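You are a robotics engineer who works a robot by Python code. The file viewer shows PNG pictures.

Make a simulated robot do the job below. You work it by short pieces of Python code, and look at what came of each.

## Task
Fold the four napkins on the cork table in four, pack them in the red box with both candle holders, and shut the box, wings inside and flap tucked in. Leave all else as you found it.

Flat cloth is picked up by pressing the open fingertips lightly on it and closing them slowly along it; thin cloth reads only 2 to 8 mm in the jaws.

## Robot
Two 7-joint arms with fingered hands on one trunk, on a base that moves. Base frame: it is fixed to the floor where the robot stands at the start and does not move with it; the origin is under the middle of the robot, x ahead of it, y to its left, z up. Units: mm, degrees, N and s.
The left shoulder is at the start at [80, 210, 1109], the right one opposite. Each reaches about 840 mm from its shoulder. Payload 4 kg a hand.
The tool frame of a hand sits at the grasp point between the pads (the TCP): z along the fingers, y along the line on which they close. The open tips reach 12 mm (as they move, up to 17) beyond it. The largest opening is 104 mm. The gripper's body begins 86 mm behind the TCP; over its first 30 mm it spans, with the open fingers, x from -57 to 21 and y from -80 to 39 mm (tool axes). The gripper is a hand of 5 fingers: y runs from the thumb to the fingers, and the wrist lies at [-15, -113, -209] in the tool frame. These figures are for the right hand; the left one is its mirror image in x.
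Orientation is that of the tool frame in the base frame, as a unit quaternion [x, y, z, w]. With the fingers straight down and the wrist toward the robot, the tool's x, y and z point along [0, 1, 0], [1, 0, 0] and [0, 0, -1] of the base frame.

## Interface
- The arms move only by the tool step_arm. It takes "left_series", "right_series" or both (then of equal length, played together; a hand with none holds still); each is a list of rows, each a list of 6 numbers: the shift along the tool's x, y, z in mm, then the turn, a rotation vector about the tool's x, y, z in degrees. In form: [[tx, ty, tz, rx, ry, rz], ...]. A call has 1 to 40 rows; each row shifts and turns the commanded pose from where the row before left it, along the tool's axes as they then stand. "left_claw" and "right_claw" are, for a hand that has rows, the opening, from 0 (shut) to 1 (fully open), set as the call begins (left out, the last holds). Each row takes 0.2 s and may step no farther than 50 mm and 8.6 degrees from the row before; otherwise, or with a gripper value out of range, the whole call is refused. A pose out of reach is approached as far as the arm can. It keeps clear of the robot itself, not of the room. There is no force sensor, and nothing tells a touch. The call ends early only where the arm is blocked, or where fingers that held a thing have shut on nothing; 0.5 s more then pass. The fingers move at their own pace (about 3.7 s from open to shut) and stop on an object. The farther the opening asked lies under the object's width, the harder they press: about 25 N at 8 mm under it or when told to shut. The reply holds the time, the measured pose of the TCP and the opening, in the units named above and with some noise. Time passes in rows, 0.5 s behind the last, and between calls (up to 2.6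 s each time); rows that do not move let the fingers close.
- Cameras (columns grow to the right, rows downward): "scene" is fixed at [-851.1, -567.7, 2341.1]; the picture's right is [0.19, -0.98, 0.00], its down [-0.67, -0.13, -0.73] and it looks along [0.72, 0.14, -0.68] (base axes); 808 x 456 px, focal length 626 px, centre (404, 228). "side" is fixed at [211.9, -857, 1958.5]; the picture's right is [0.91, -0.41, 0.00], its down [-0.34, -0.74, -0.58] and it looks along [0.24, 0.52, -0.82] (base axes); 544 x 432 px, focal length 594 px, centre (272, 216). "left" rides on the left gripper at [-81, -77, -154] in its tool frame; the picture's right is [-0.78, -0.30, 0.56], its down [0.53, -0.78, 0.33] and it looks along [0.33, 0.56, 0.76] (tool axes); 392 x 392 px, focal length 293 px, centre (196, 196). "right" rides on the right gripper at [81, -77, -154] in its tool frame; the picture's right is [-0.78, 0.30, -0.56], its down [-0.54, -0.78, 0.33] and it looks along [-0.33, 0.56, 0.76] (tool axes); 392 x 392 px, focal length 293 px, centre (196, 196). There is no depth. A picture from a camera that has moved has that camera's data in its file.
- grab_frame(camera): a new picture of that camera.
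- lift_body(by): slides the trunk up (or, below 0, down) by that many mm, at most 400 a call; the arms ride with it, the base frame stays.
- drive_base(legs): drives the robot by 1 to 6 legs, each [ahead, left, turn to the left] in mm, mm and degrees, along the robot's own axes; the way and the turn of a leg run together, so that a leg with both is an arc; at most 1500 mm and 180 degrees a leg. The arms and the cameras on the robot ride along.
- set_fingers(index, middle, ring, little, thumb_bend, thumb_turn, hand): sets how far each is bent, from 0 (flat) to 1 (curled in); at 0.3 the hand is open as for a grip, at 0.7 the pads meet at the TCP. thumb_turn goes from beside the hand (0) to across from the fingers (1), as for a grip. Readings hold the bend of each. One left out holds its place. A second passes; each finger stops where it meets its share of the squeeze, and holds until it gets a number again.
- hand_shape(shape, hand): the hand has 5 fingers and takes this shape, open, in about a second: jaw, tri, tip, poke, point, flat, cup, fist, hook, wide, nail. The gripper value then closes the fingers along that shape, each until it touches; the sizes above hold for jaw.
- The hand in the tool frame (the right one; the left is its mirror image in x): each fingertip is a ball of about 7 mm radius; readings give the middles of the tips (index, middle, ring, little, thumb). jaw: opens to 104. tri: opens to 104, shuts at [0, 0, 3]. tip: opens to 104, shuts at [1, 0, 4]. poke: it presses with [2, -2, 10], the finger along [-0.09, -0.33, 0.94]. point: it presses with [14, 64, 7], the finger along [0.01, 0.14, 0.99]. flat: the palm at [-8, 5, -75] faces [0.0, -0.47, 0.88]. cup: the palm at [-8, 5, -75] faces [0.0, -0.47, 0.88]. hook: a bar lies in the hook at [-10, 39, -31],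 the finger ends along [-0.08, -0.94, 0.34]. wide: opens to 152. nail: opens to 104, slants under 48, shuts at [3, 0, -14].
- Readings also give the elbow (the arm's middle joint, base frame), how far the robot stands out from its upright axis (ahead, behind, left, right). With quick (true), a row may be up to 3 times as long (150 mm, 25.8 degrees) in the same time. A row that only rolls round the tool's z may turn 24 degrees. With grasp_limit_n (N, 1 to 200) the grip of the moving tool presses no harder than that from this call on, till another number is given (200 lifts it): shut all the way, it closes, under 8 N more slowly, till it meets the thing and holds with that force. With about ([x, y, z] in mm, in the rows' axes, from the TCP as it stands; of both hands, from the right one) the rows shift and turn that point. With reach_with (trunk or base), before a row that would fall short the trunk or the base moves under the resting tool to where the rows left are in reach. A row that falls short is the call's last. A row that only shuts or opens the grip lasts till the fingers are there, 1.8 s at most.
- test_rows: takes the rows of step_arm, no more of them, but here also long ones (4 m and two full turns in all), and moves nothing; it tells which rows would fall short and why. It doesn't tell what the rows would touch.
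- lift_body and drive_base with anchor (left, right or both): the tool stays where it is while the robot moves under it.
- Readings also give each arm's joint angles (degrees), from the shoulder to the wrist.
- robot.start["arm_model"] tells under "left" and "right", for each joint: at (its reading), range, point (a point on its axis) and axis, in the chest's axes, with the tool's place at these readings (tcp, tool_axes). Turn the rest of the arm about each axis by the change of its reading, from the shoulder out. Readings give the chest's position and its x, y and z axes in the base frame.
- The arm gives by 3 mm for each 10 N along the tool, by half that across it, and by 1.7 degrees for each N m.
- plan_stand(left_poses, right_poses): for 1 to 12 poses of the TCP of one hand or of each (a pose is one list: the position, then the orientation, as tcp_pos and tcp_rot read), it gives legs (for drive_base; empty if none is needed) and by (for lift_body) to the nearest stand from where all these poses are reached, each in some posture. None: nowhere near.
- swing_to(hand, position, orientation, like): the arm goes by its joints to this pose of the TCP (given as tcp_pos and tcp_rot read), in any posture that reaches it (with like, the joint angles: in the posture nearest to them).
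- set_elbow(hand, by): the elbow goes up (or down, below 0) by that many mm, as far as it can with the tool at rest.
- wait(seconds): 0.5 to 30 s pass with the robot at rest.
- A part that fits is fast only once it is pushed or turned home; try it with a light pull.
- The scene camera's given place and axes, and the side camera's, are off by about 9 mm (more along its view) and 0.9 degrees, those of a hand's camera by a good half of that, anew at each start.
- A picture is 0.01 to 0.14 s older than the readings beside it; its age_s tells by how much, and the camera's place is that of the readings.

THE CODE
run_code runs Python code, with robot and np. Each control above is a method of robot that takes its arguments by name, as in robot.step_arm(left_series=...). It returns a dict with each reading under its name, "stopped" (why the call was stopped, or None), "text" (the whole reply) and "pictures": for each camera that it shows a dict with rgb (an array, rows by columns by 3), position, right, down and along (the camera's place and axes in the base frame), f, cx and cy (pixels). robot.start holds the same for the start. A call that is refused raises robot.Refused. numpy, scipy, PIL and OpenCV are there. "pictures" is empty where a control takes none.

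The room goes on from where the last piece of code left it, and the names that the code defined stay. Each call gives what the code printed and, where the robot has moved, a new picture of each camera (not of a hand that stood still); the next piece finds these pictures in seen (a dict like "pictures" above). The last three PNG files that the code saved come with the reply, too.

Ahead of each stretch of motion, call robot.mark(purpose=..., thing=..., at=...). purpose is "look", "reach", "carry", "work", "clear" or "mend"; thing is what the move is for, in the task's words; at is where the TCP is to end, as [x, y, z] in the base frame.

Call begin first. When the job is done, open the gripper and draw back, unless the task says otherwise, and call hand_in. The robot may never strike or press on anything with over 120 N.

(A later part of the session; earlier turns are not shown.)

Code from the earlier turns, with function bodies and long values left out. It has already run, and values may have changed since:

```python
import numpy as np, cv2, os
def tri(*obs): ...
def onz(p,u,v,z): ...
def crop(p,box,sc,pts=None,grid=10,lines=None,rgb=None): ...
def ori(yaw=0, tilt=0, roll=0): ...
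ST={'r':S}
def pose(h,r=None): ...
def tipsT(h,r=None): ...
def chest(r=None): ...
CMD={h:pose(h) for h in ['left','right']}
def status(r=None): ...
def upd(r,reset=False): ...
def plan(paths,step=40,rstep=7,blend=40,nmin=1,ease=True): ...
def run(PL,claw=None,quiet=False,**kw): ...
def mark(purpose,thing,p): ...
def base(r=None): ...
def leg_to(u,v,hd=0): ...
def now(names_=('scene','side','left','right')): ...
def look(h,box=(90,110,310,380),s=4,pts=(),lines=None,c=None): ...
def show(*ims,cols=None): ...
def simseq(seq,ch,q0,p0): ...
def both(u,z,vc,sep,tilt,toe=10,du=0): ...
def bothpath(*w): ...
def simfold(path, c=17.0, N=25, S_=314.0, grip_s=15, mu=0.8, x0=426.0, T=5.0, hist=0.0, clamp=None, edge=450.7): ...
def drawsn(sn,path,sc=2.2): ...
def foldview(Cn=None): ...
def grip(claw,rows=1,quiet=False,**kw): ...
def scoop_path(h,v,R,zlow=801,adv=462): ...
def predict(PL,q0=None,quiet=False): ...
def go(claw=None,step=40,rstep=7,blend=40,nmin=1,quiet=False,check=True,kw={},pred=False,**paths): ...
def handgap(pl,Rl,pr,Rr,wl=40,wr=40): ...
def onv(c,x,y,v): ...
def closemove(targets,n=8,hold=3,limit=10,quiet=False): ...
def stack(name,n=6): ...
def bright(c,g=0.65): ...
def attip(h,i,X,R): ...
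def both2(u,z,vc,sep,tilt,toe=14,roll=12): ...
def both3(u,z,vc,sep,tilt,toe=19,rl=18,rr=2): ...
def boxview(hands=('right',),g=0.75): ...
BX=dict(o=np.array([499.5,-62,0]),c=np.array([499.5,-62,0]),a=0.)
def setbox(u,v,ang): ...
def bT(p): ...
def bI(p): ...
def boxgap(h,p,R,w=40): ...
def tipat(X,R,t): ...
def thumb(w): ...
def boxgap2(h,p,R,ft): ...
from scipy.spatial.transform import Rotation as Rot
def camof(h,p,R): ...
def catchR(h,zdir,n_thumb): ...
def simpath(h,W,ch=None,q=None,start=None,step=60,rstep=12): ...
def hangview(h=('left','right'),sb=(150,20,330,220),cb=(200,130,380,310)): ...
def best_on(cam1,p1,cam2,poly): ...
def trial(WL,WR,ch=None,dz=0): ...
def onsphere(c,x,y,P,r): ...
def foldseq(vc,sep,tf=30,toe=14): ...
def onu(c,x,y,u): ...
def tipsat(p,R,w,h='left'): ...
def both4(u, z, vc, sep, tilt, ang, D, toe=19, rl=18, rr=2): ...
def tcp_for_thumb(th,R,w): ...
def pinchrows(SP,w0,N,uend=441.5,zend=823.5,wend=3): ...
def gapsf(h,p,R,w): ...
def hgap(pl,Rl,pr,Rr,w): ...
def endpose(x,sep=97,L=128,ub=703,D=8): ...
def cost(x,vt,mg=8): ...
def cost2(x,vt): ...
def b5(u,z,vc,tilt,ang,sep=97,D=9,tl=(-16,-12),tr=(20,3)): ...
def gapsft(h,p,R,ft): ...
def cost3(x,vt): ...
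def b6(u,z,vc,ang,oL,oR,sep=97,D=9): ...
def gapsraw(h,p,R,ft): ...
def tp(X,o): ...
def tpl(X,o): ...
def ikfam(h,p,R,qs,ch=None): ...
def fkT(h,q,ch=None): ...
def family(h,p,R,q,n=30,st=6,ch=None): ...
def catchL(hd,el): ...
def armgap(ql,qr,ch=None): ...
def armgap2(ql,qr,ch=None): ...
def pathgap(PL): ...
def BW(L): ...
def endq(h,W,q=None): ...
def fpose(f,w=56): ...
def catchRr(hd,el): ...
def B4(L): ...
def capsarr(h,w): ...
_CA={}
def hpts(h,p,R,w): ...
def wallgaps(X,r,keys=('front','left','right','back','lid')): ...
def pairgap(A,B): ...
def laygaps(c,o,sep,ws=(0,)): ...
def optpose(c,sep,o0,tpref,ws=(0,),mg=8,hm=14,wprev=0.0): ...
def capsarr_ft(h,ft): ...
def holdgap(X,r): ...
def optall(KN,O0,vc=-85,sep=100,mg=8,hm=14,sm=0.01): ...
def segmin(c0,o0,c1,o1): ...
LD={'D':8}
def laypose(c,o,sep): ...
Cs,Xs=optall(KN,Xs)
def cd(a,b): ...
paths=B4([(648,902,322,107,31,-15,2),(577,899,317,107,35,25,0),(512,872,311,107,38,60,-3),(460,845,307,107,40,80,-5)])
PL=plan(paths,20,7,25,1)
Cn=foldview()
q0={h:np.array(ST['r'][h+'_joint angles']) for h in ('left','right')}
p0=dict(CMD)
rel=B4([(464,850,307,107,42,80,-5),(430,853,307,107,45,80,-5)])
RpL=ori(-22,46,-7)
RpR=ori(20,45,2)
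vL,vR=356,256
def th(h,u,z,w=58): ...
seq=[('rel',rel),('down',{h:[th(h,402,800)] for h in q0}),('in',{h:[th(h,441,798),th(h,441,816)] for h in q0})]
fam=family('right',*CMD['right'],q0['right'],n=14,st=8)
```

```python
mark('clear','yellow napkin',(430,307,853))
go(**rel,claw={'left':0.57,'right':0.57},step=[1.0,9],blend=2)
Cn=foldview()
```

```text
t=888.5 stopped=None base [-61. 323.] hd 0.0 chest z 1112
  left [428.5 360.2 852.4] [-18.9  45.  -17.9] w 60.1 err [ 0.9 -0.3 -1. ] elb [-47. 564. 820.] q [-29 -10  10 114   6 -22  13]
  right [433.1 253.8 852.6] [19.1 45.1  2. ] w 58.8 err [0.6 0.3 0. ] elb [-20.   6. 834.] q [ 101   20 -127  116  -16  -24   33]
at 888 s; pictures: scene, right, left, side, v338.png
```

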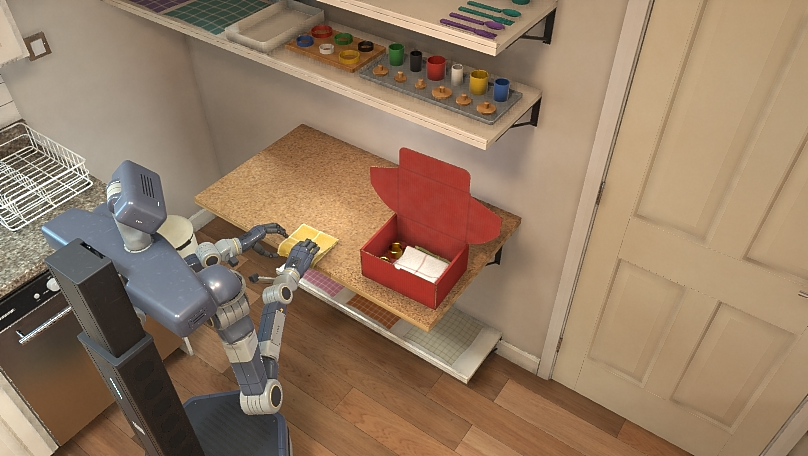

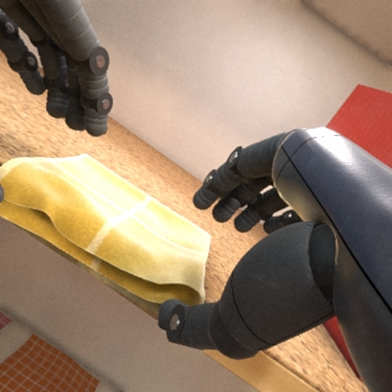

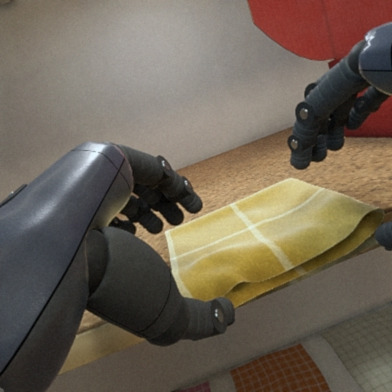

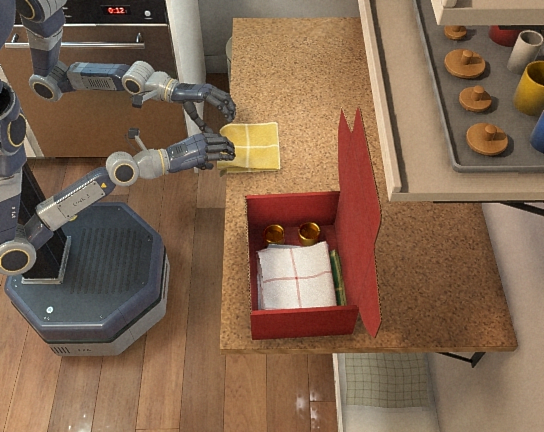

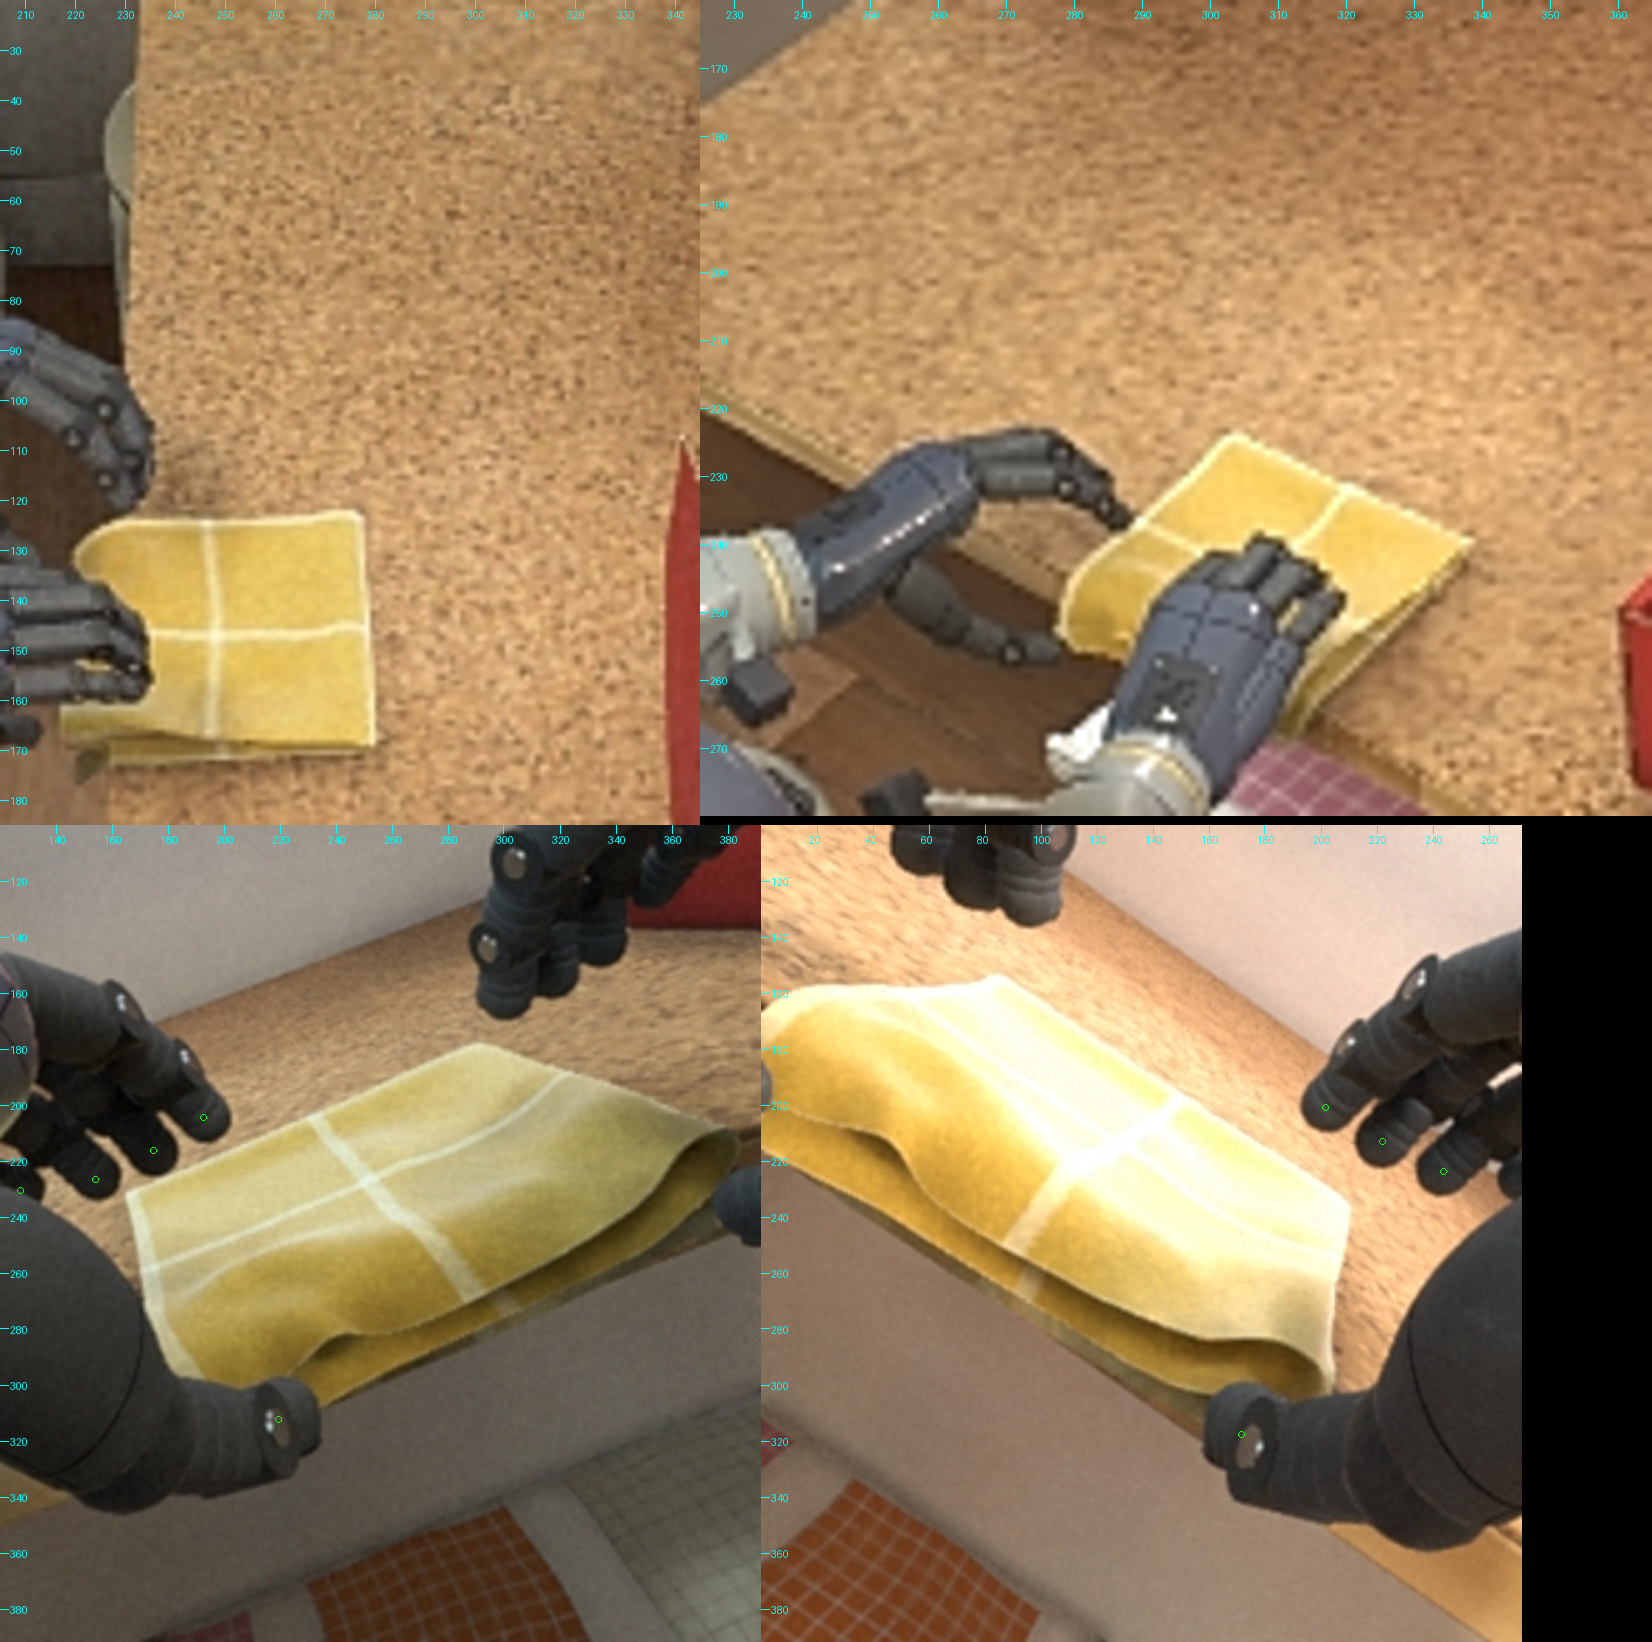

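```python
print('low right',tri((Cn['side'],220,177),(Cn['scene'],312,269)),'top right',tri((Cn['side'],217,168.5),(Cn['right'],203,300)))
print('top stripe edge',tri((Cn['left'],286,269),(Cn['right'],90,250)),'2nd',tri((Cn['left'],303,274),(Cn['right'],93,268)))
print('left',tri((Cn['side'],220,131),(Cn['scene'],278,252)),onv(Cn['scene'],278.5,255,378))
print('cross',tri((Cn['left'],252,227),(Cn['right'],128,213)),'far L',tri((Cn['side'],276.5,122),(Cn['scene'],303.5,223.5)),'far R',tri((Cn['side'],280,168),(Cn['scene'],338.5,239.5)))
print('left stripe',tri((Cn['side'],246.5,124),(Cn['left'],171,259)),'right stripe',tri((Cn['side'],247.5,167.5),(Cn['right'],207,254)))
print(tipsT('left').round(),tipsT('right').round())
show(crop(bright(Cn['left'],.7),(150,200,392,340),5),crop(bright(Cn['right'],.9),(0,170,240,340),4),cols=2)
```

```text
low right (array([433.7, 224.9, 810.8]), [2.2, 2.2]) top right (array([428. , 233.3, 832. ]), [1.3, 1.3])
top stripe edge (array([435.4, 306.9, 813.5]), [0.1, 0.1]) 2nd (array([429.4, 298.3, 808.7]), [0.3, 0.3])
left (array([427.9, 376. , 810.7]), [0.4, 0.4]) [428.9 378.  794.5]
cross (array([494.8, 309. , 826.2]), [0.4, 0.4]) far L (array([575.3, 390.3, 826. ]), [0.7, 0.7]) far R (array([581.3, 233.3, 829. ]), [0.5, 0.5])
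left stripe (array([497.4, 386.2, 824.9]), [0.1, 0.1]) right stripe (array([502.4, 235.3, 832.7]), [1.5, 1.5])
[[456. 352. 876.]
 [461. 367. 871.]
 [464. 384. 868.]
 [464. 404. 873.]
 [402. 360. 825.]] [[458. 268. 875.]
 [464. 251. 876.]
 [468. 235. 878.]
 [465. 218. 888.]
 [409. 247. 824.]]
scaled 0.917
at 888 s; pictures: v339.png
```

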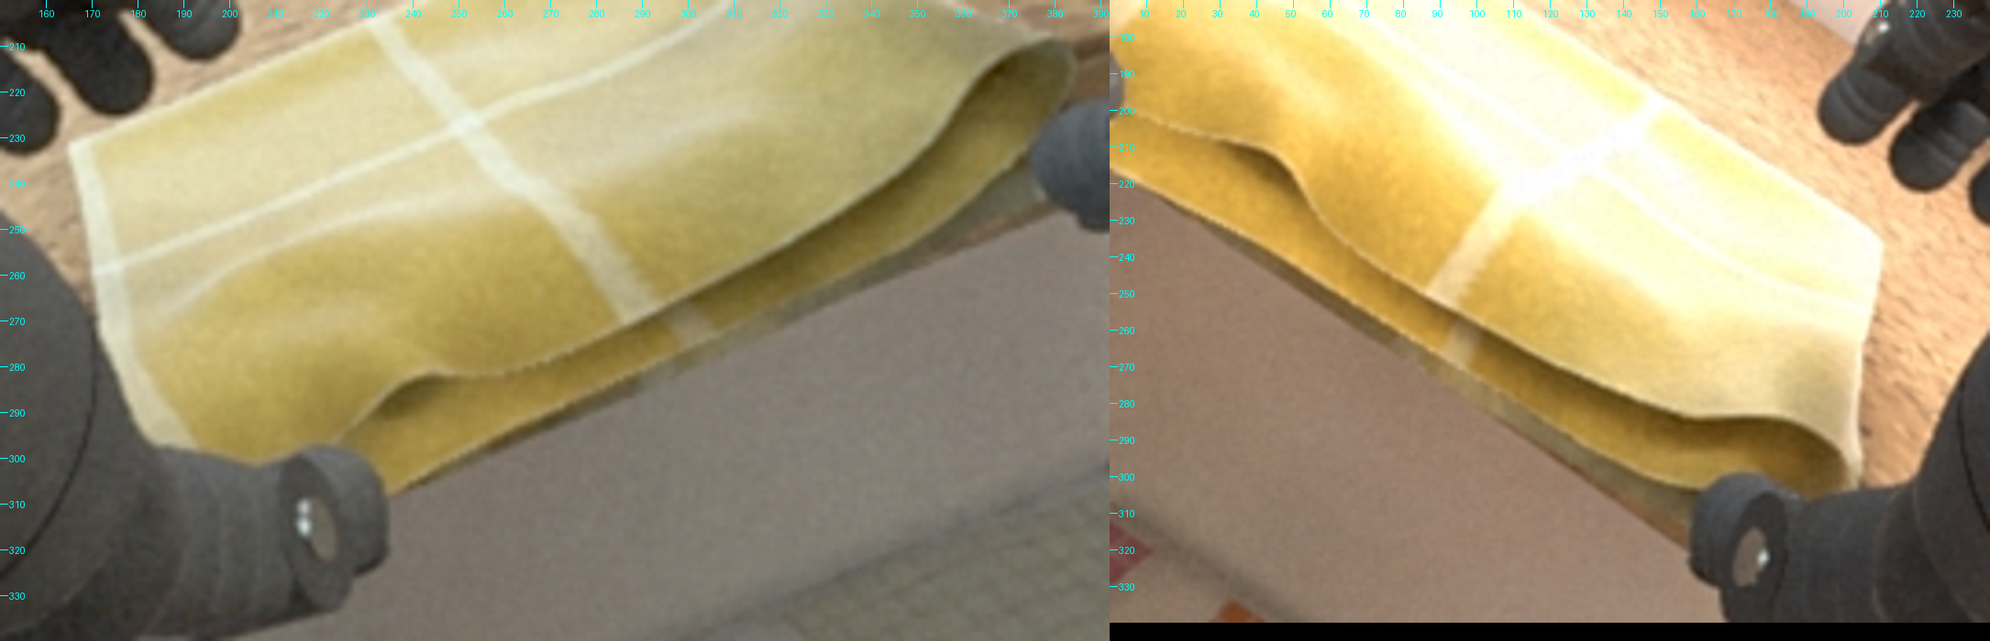

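```python
vL,vR=359,259
mark('reach','yellow napkin',(440,309,835))
paths={h:[th(h,404,795,72),th(h,420,782,72),th(h,441,782,72)] for h in ('left','right')}
PL=plan(paths,[14,10,9],7,6,1);pathgap(PL)
go(**paths,claw={'left':0.69,'right':0.69},step=[14,10,9],blend=6,pred=True)
print(tipsT('left').round(),tipsT('right').round())
Cn={k:stack(k,5) for k in ('right','left')}
show(look('left',(120,130,392,392),3.3,c=bright(Cn['left'],.7)),look('right',(0,130,272,392),3.3,c=bright(Cn['right'],.9)),cols=2)
```

```text
[28, 17, 9, 9, 9, 9, 9, 9] worst pair (9, 9)
 pred left q [-36  -3  19 101  19 -16 -11] elb [-15. 549. 813.] counter gap 241 table/box gap 393 margins [ 71  57 128  35 145  94 161] max j6 -15 min j2 -9
 pred right q [  89   14 -113  103  -11  -17   26] elb [ -0.  35. 824.] counter gap 773 table/box gap 378 margins [  3  80  15  33 144  92 136] max j6 -17 min j2 14
t=890.6 stopped=None base [-61. 323.] hd 0.0 chest z 1113
  left [470.3 351.9 815.2] [-22.   46.1  -7. ] w 73.5 err [ 1.8 -0.4 -0.6] elb [-15. 548. 814.] q [-37  -3  20 101  21 -16 -12]
  right [469.1 267.8 816.3] [19.9 45.1  2. ] w 71.0 err [0.8 0.1 0.7] elb [ 11.  13. 829.] q [  83   18 -111  104  -22  -18   40]
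[[499. 338. 843.]
 [506. 353. 842.]
 [509. 370. 843.]
 [509. 389. 851.]
 [442. 358. 783.]] [[498. 284. 844.]
 [505. 268. 844.]
 [508. 251. 846.]
 [506. 234. 855.]
 [442. 259. 784.]]
at 891 s; pictures: scene, right, left, side, v340.png
```

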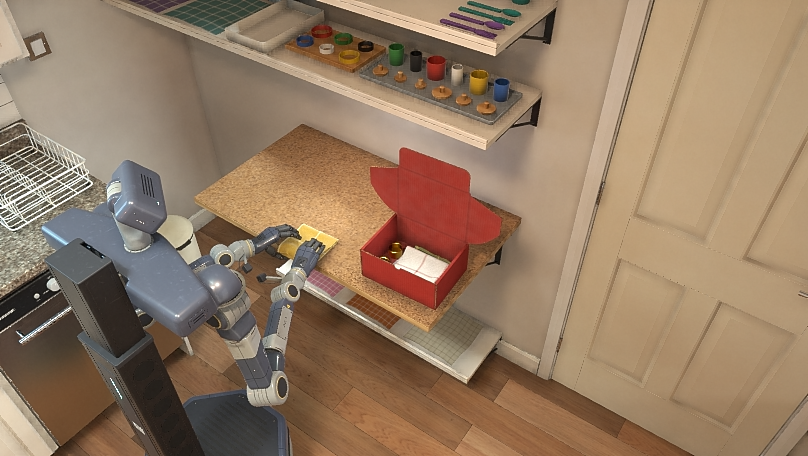

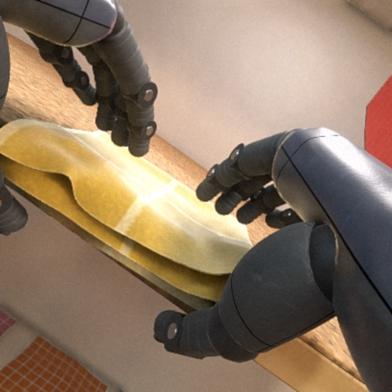

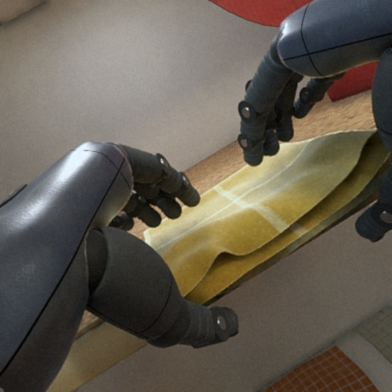

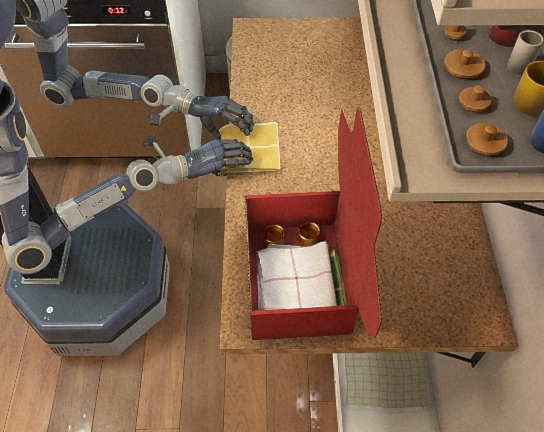

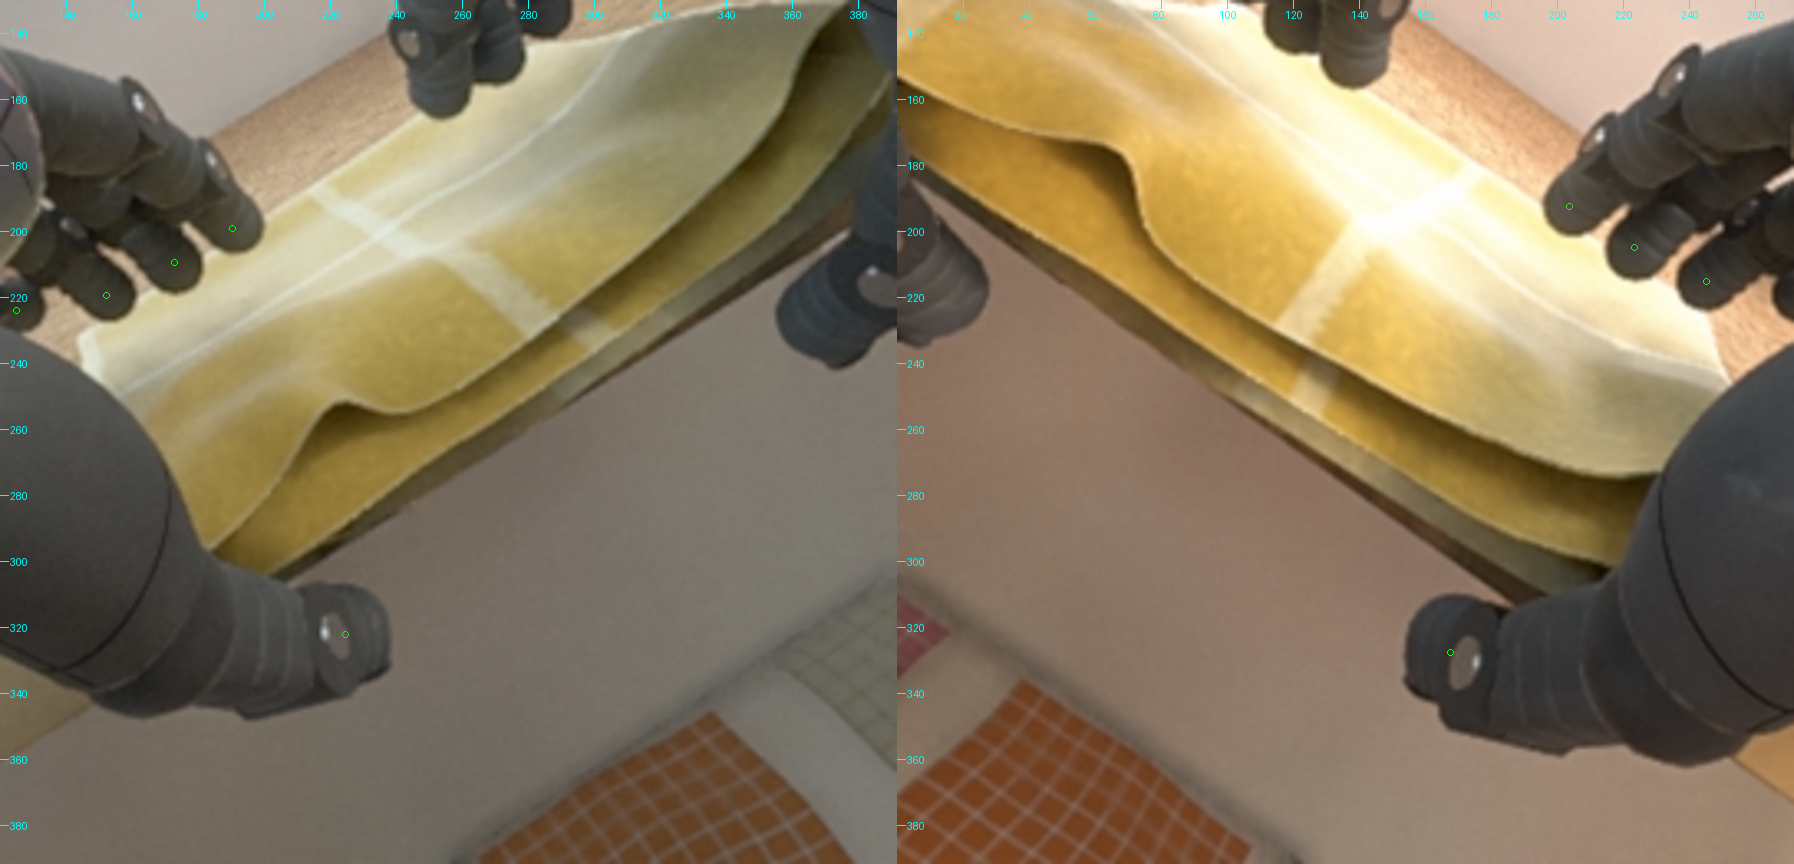

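```python
print('3rd',tri((Cn['left'],288,252),(Cn['right'],104,251)))
PL={}
for h in ('left','right'):
    ps=[]
    for k in range(1,9):
        t=min(1,k/6.5);w=72+(36-72)*t
        ps.append(th(h,(440.0 if h=='left' else 440.5)-1.5*np.sin(np.pi*t)*(t>0.3),782+(816-782)*t,w))
    PL[h]=ps
run(PL,{'left':0.345,'right':0.345})
print(tipsT('left').round(),tipsT('right').round())
Cn={k:stack(k,5) for k in ('right','left')}
show(look('left',(120,130,392,392),3.3,c=bright(Cn['left'],.7)),look('right',(0,130,272,392),3.3,c=bright(Cn['right'],.9)),cols=2)
```

```text
3rd (array([438.1, 308.3, 799.7]), [0.3, 0.3])
t=892.8 stopped=None base [-61. 323.] hd 0.0 chest z 1113
  left [457.  354.9 835.7] [-22.   46.1  -7. ] w 34.9 err [ 1.6 -0.7 -1.3] elb [-23. 554. 815.] q [-36  -5  18 106  15 -19  -6]
  right [455.9 264.1 837.3] [19.9 45.1  2. ] w 36.3 err [0.2 0.3 0.5] elb [  8.  -1. 835.] q [  85   20 -115  109  -21  -23   41]
[[475. 344. 851.]
 [481. 359. 850.]
 [485. 375. 851.]
 [483. 394. 858.]
 [441. 359. 815.]] [[473. 276. 853.]
 [479. 260. 852.]
 [482. 245. 854.]
 [480. 227. 863.]
 [440. 259. 816.]]
at 893 s; pictures: scene, right, left, side, v341.png
```

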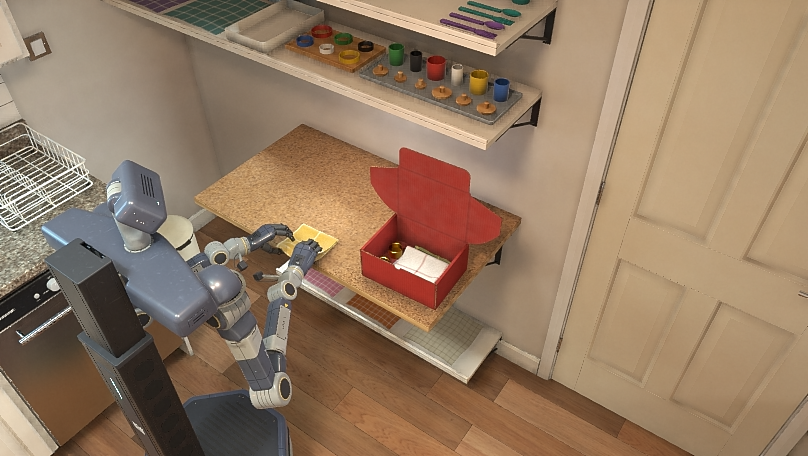

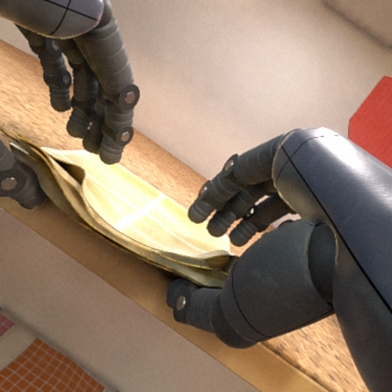

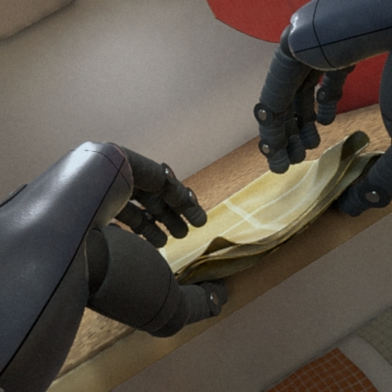

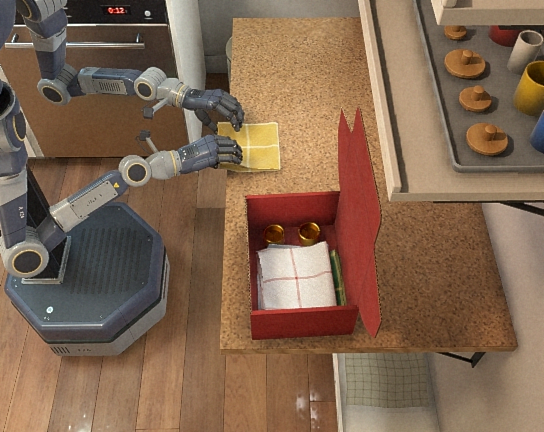

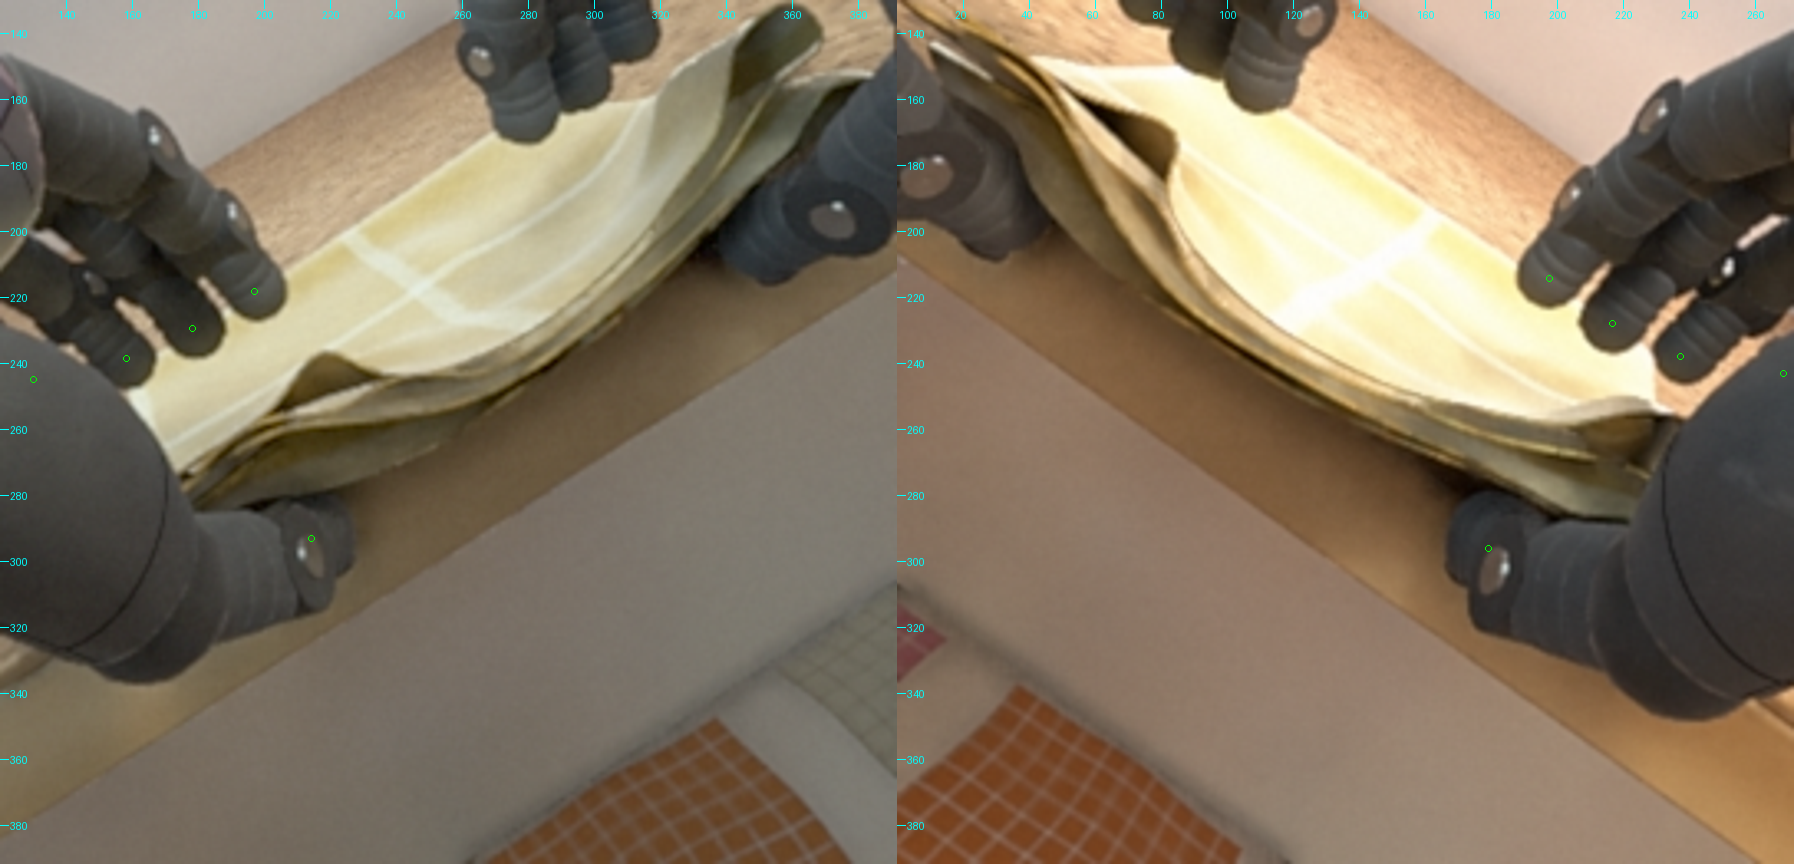

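```python
PL={}
for h in ('left','right'):
    ps=[]
    for k in range(1,11):
        t=min(1,k/6);w=36+(4-36)*t
        ps.append(th(h,440-5.5*min(1,k/3),816+(825-816)*t,w))
    PL[h]=ps
run(PL,{'left':0,'right':0},grasp_limit_n=10)
for h in ('left','right'):
    p,R=pose(h);print(h,(R.inv().apply(tipsT(h)-p)).round(0).tolist())
Cn={k:stack(k,5) for k in ('right','left','side')}
show(look('left',(120,130,392,392),2.8,c=bright(Cn['left'],.7)),look('right',(0,130,272,392),2.8,c=bright(Cn['right'],.9)),crop(Cn['side'],(205,105,290,185),5.5),cols=3)
```

```text
t=894.9 stopped=None base [-61. 323.] hd 0.0 chest z 1113
  left [440.7 357.  834. ] [-22.   46.2  -7.1] w 0.0 err [ 1.6 -1.4 -0.6] elb [-38. 565. 819.] q [-36  -8  16 109  12 -18  -2]
  right [439.3 260.6 834.6] [19.9 45.1  2. ] w 0.0 err [0.3 0.3 0.1] elb [ -8.  -8. 839.] q [  93   22 -124  112  -25  -22   45]
left [[-6.0, 6.0, 5.0], [11.0, 6.0, 6.0], [29.0, 0.0, 1.0], [43.0, 2.0, -12.0], [0.0, -9.0, 4.0]]
right [[6.0, 4.0, 5.0], [-11.0, 3.0, 5.0], [-28.0, -0.0, 1.0], [-43.0, 2.0, -11.0], [-0.0, -11.0, 4.0]]
at 895 s; pictures: scene, right, left, side, v342.png
```

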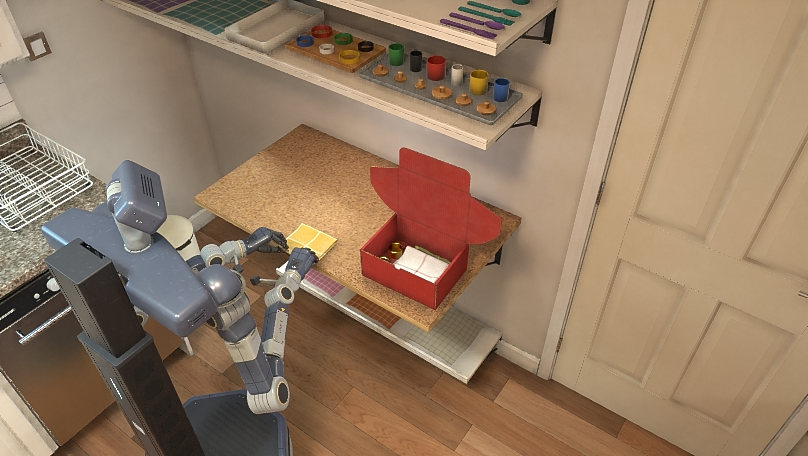

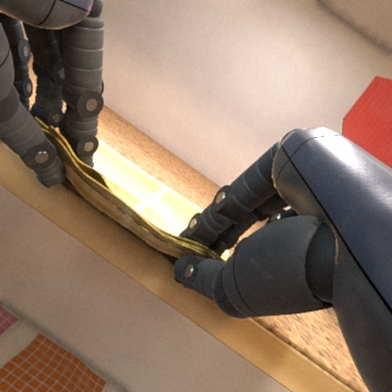

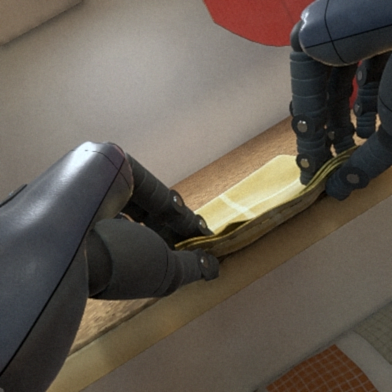

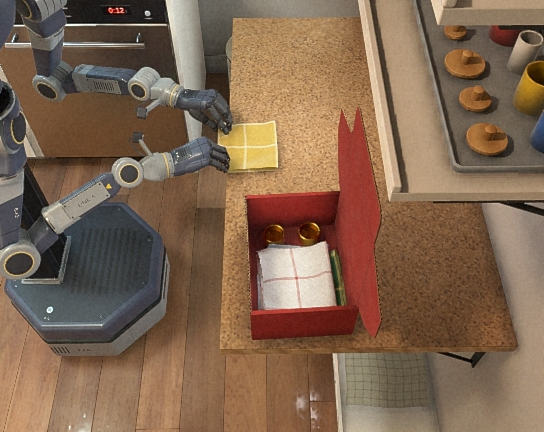

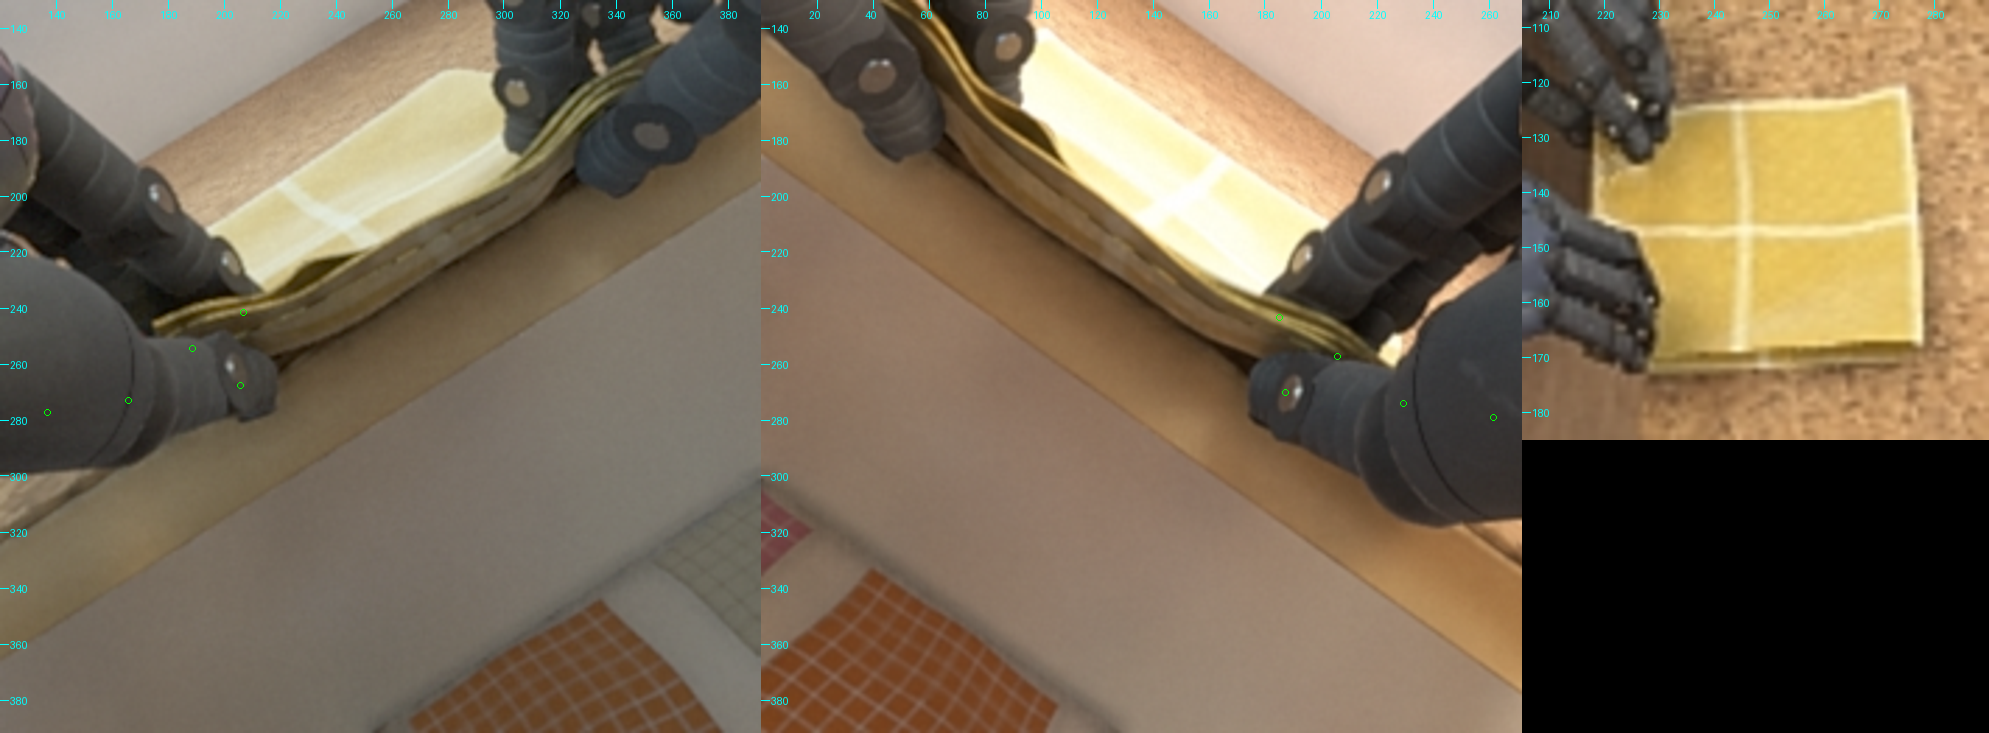

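```python
for h in ('left','right'):
    p,R=pose(h);_CA[h,0]=capsarr_ft(h,R.inv().apply(tipsT(h)-p))
SEP=96;LD['D']=0
def laypose(c,o,sep):
    c=np.array(c,float);Z=Rot.from_euler('z',BX['a'],degrees=True);s=Z.apply([0,sep/2,0]);Rl=ori(*o[:3]);Rr=ori(*o[3:])
    ang=np.radians(np.interp(c[2],[868,889,913,942,975],[70,55,35,15,0]));d=Z.apply([np.sin(ang),0,-np.cos(ang)])*LD['D']/2
    return (c+s+d-Rl.apply([0,0,3.5]),Rl),(c-s-d-Rr.apply([0,0,3.5]),Rr)
KN=[(686,975,38),(672,960,32),(649,944,24),(618,918,14),(596,894,8),(578,872,5)]
Cs,Xs=optall(KN,Xs,sep=SEP)
W=[b5(456,878,309.3,44,40,97.5,0,(-22,-7),(20,2)),b5(500,945,309.3,40,20,97.5,0,(-21,-7),(20,2)),b5(530,1020,309.3,36,0,97.5,0,(-20,-7),(20,2))]
q0={h:np.array(ST['r'][h+'_joint angles']) for h in ('left','right')};p0=dict(CMD)
q1,p1=simseq([('lift',dict(left=[w[0] for w in W],right=[w[1] for w in W]))],chest(),q0,p0)
print([round(pairgap(hpts('left',*w[0],0),hpts('right',*w[1],0))) for w in W])
cp,cR=chest();b0,_=base();dv=np.array([-56-b0[0],-72-b0[1],85]);p1={h:(p1[h][0]+dv,p1[h][1]) for h in p1}
LP=[laypose(c,x,SEP) for c,x in zip(Cs,Xs)]
KA=((592,-85,1092),[-19,43,-5,20,30,4]);KB=((645,-84,1058),[-8,45,1,15,31,8]);KC=((683,-82,1020),Xs[0])
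pre=[laypose(*K,SEP) for K in (KA,KB,KC)]
simseq([('in',dict(left=[x[0] for x in pre]+[LP[0][0]],right=[x[1] for x in pre]+[LP[0][1]])),('lay',dict(left=[x[0] for x in LP[1:]],right=[x[1] for x in LP[1:]]))],(cp+dv,cR),q1,p1);
```

```text
[686. -81. 975.] [-7. 40.  3.  3. 32. 10.] [ 80.  69. 127.  34.  12.  96. 177.  38.  32.   8.] 14 hold 117
[672. -82. 960.] [-8. 35.  3.  4. 27.  9.] [ 75.  60. 126.  30.  23.  91. 177.  25.  32.  18.] 14 hold 102
[649. -83. 944.] [-11.  29.   2.   7.  19.  10.] [ 70.  53. 136.  45.  40.  82. 181.  13.  47.  33.] 15 hold 87
[618. -84. 918.] [-15.  21.  -2.  12.  10.  10.] [ 42.  49. 139.  64.  62.  53. 181.   8.  56.  56.] 17 hold 62
[596. -85. 894.] [-18.  14.  -9.  19.   6.   8.] [ 24.  37. 139.  71.  74.  31. 175.   8.  70.  72.] 17 hold 41
[578. -86. 872.] [-19.   9. -13.  23.   5.   2.] [  9.  22. 137.  80.  86.   9. 164.   8.  81.  86.] 14 hold 18
lift     left  q [-29  40  19 105   4 -72  -8] elb [169 443 871] minz 812 maxv 557 marg [ 72  61 127  34 151  43 164] j6max -24 j2min -5
lift     right q [ 35  59 -61 107  24 -60  36] elb [212 -45 951] minz 841 maxv -11 marg [ 21  65  31  32 140  55 131] j6max -25 j2min 23
[35, 31, 25]
in       left  q [-30  43  22  66 -19 -29   0] elb [183  40 966] minz 952 maxv 54 marg [ 75  79 125  44 145  48 161] j6max -29 j2min 39
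in       right q [ 15  57 -57  65   3 -42  55] elb [ 253 -358 1024] minz 1024 maxv -358 marg [ 73  59  86  44 131  56 117] j6max -42 j2min 57
lay      left  q [-24  39  25  71  10 -66 -16] elb [175  61 953] minz 953 maxv 61 marg [ 77  81 122  65 145  49 156] j6max -33 j2min 39
lay      right q [ 24  57 -67  70  41 -55  17] elb [ 240 -395 1028] minz 1025 maxv -362 marg [ 83  65  80  64 119  60 120] j6max -44 j2min 57
at 895 s; pictures: none, as the robot has not moved
```

```python
mark('carry','yellow napkin',(537,-85,1105))
go(left=[w[0] for w in W],right=[w[1] for w in W],step=25,quiet=True)
Cn=now()
ok=True
show(crop(bright(Cn['left'],.75),(0,0,392,392),2,grid=50),crop(bright(Cn['right'],.75),(0,0,392,392),2,grid=50),cols=2);status()
```

```text
t=897.4 stopped=None base [-61. 323.] hd 0.0 chest z 1112
  left [ 531.2  356.5 1019.5] [-19.6  36.1  -6.9] w 0.0 err [ 1.2 -1.5 -0.5] elb [168. 441. 871.] q [-29  40  20 106   4 -72  -8]
  right [ 529.8  260.7 1020.9] [19.9 36.1  2. ] w 0.0 err [-0.2  0.2  0.9] elb [216. -60. 969.] q [ 37  63 -65 108  25 -60  41]
at 897 s; pictures: scene, right, left, side, v343.png
```

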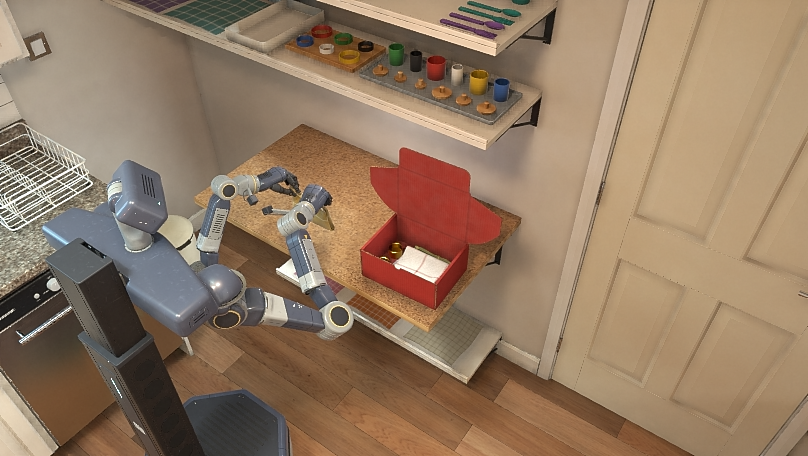

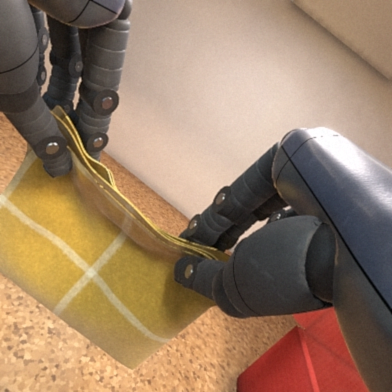

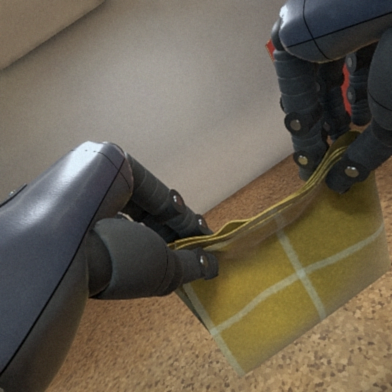

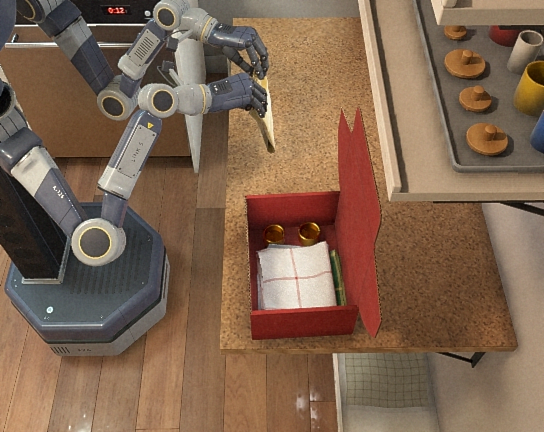

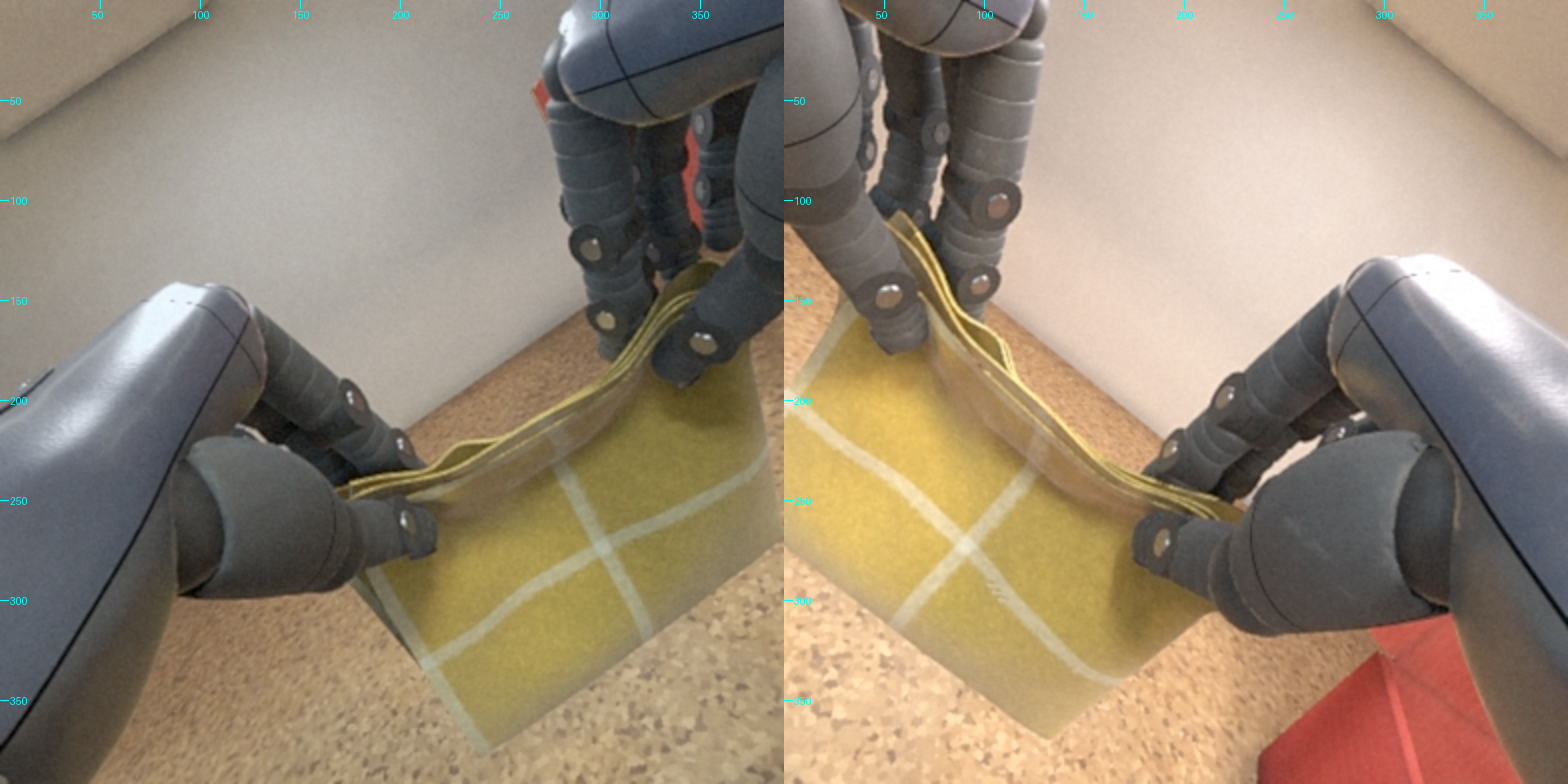

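```python
print('cross',tri((Cn['left'],301,273),(Cn['right'],90,273)),'bottom stripe',tri((Cn['left'],324,320),(Cn['right'],56,314)),'RB',tri((Cn['right'],134,369),(Cn['side'],272,152)),'LB',onsphere(Cn['left'],245,376,pose('left')[0],137))
upd(robot.lift_body(by=85),True)
upd(robot.drive_base(legs=[leg_to(-56,-70,0)]),True);status()
Cn=boxview(('left','right'))
```

```text
cross (array([536.2, 305. , 955.6]), [0.1, 0.1]) bottom stripe (array([538.7, 307.9, 903.7]), [1.1, 1.1]) RB (array([560.5, 232.7, 888.2]), [1.7, 1.7]) LB [array([ 402.,  350., 1064.]), array([550., 388., 887.])]
t=903.2 stopped=None base [-59. -68.] hd -0.1 chest z 1198
  left [ 536.6  -38.4 1104.3] [-19.7  36.2  -6.9] w 0.0 err [0. 0. 0.] elb [172.  45. 956.] q [-30  40  20 106   4 -72  -8]
  right [ 535.2 -134.2 1105.7] [19.9 36.3  2. ] w 0.0 err [0. 0. 0.] elb [ 220. -454. 1053.] q [ 37  63 -65 108  24 -60  41]
at 903 s; pictures: scene, right, left, side, v344.png
```

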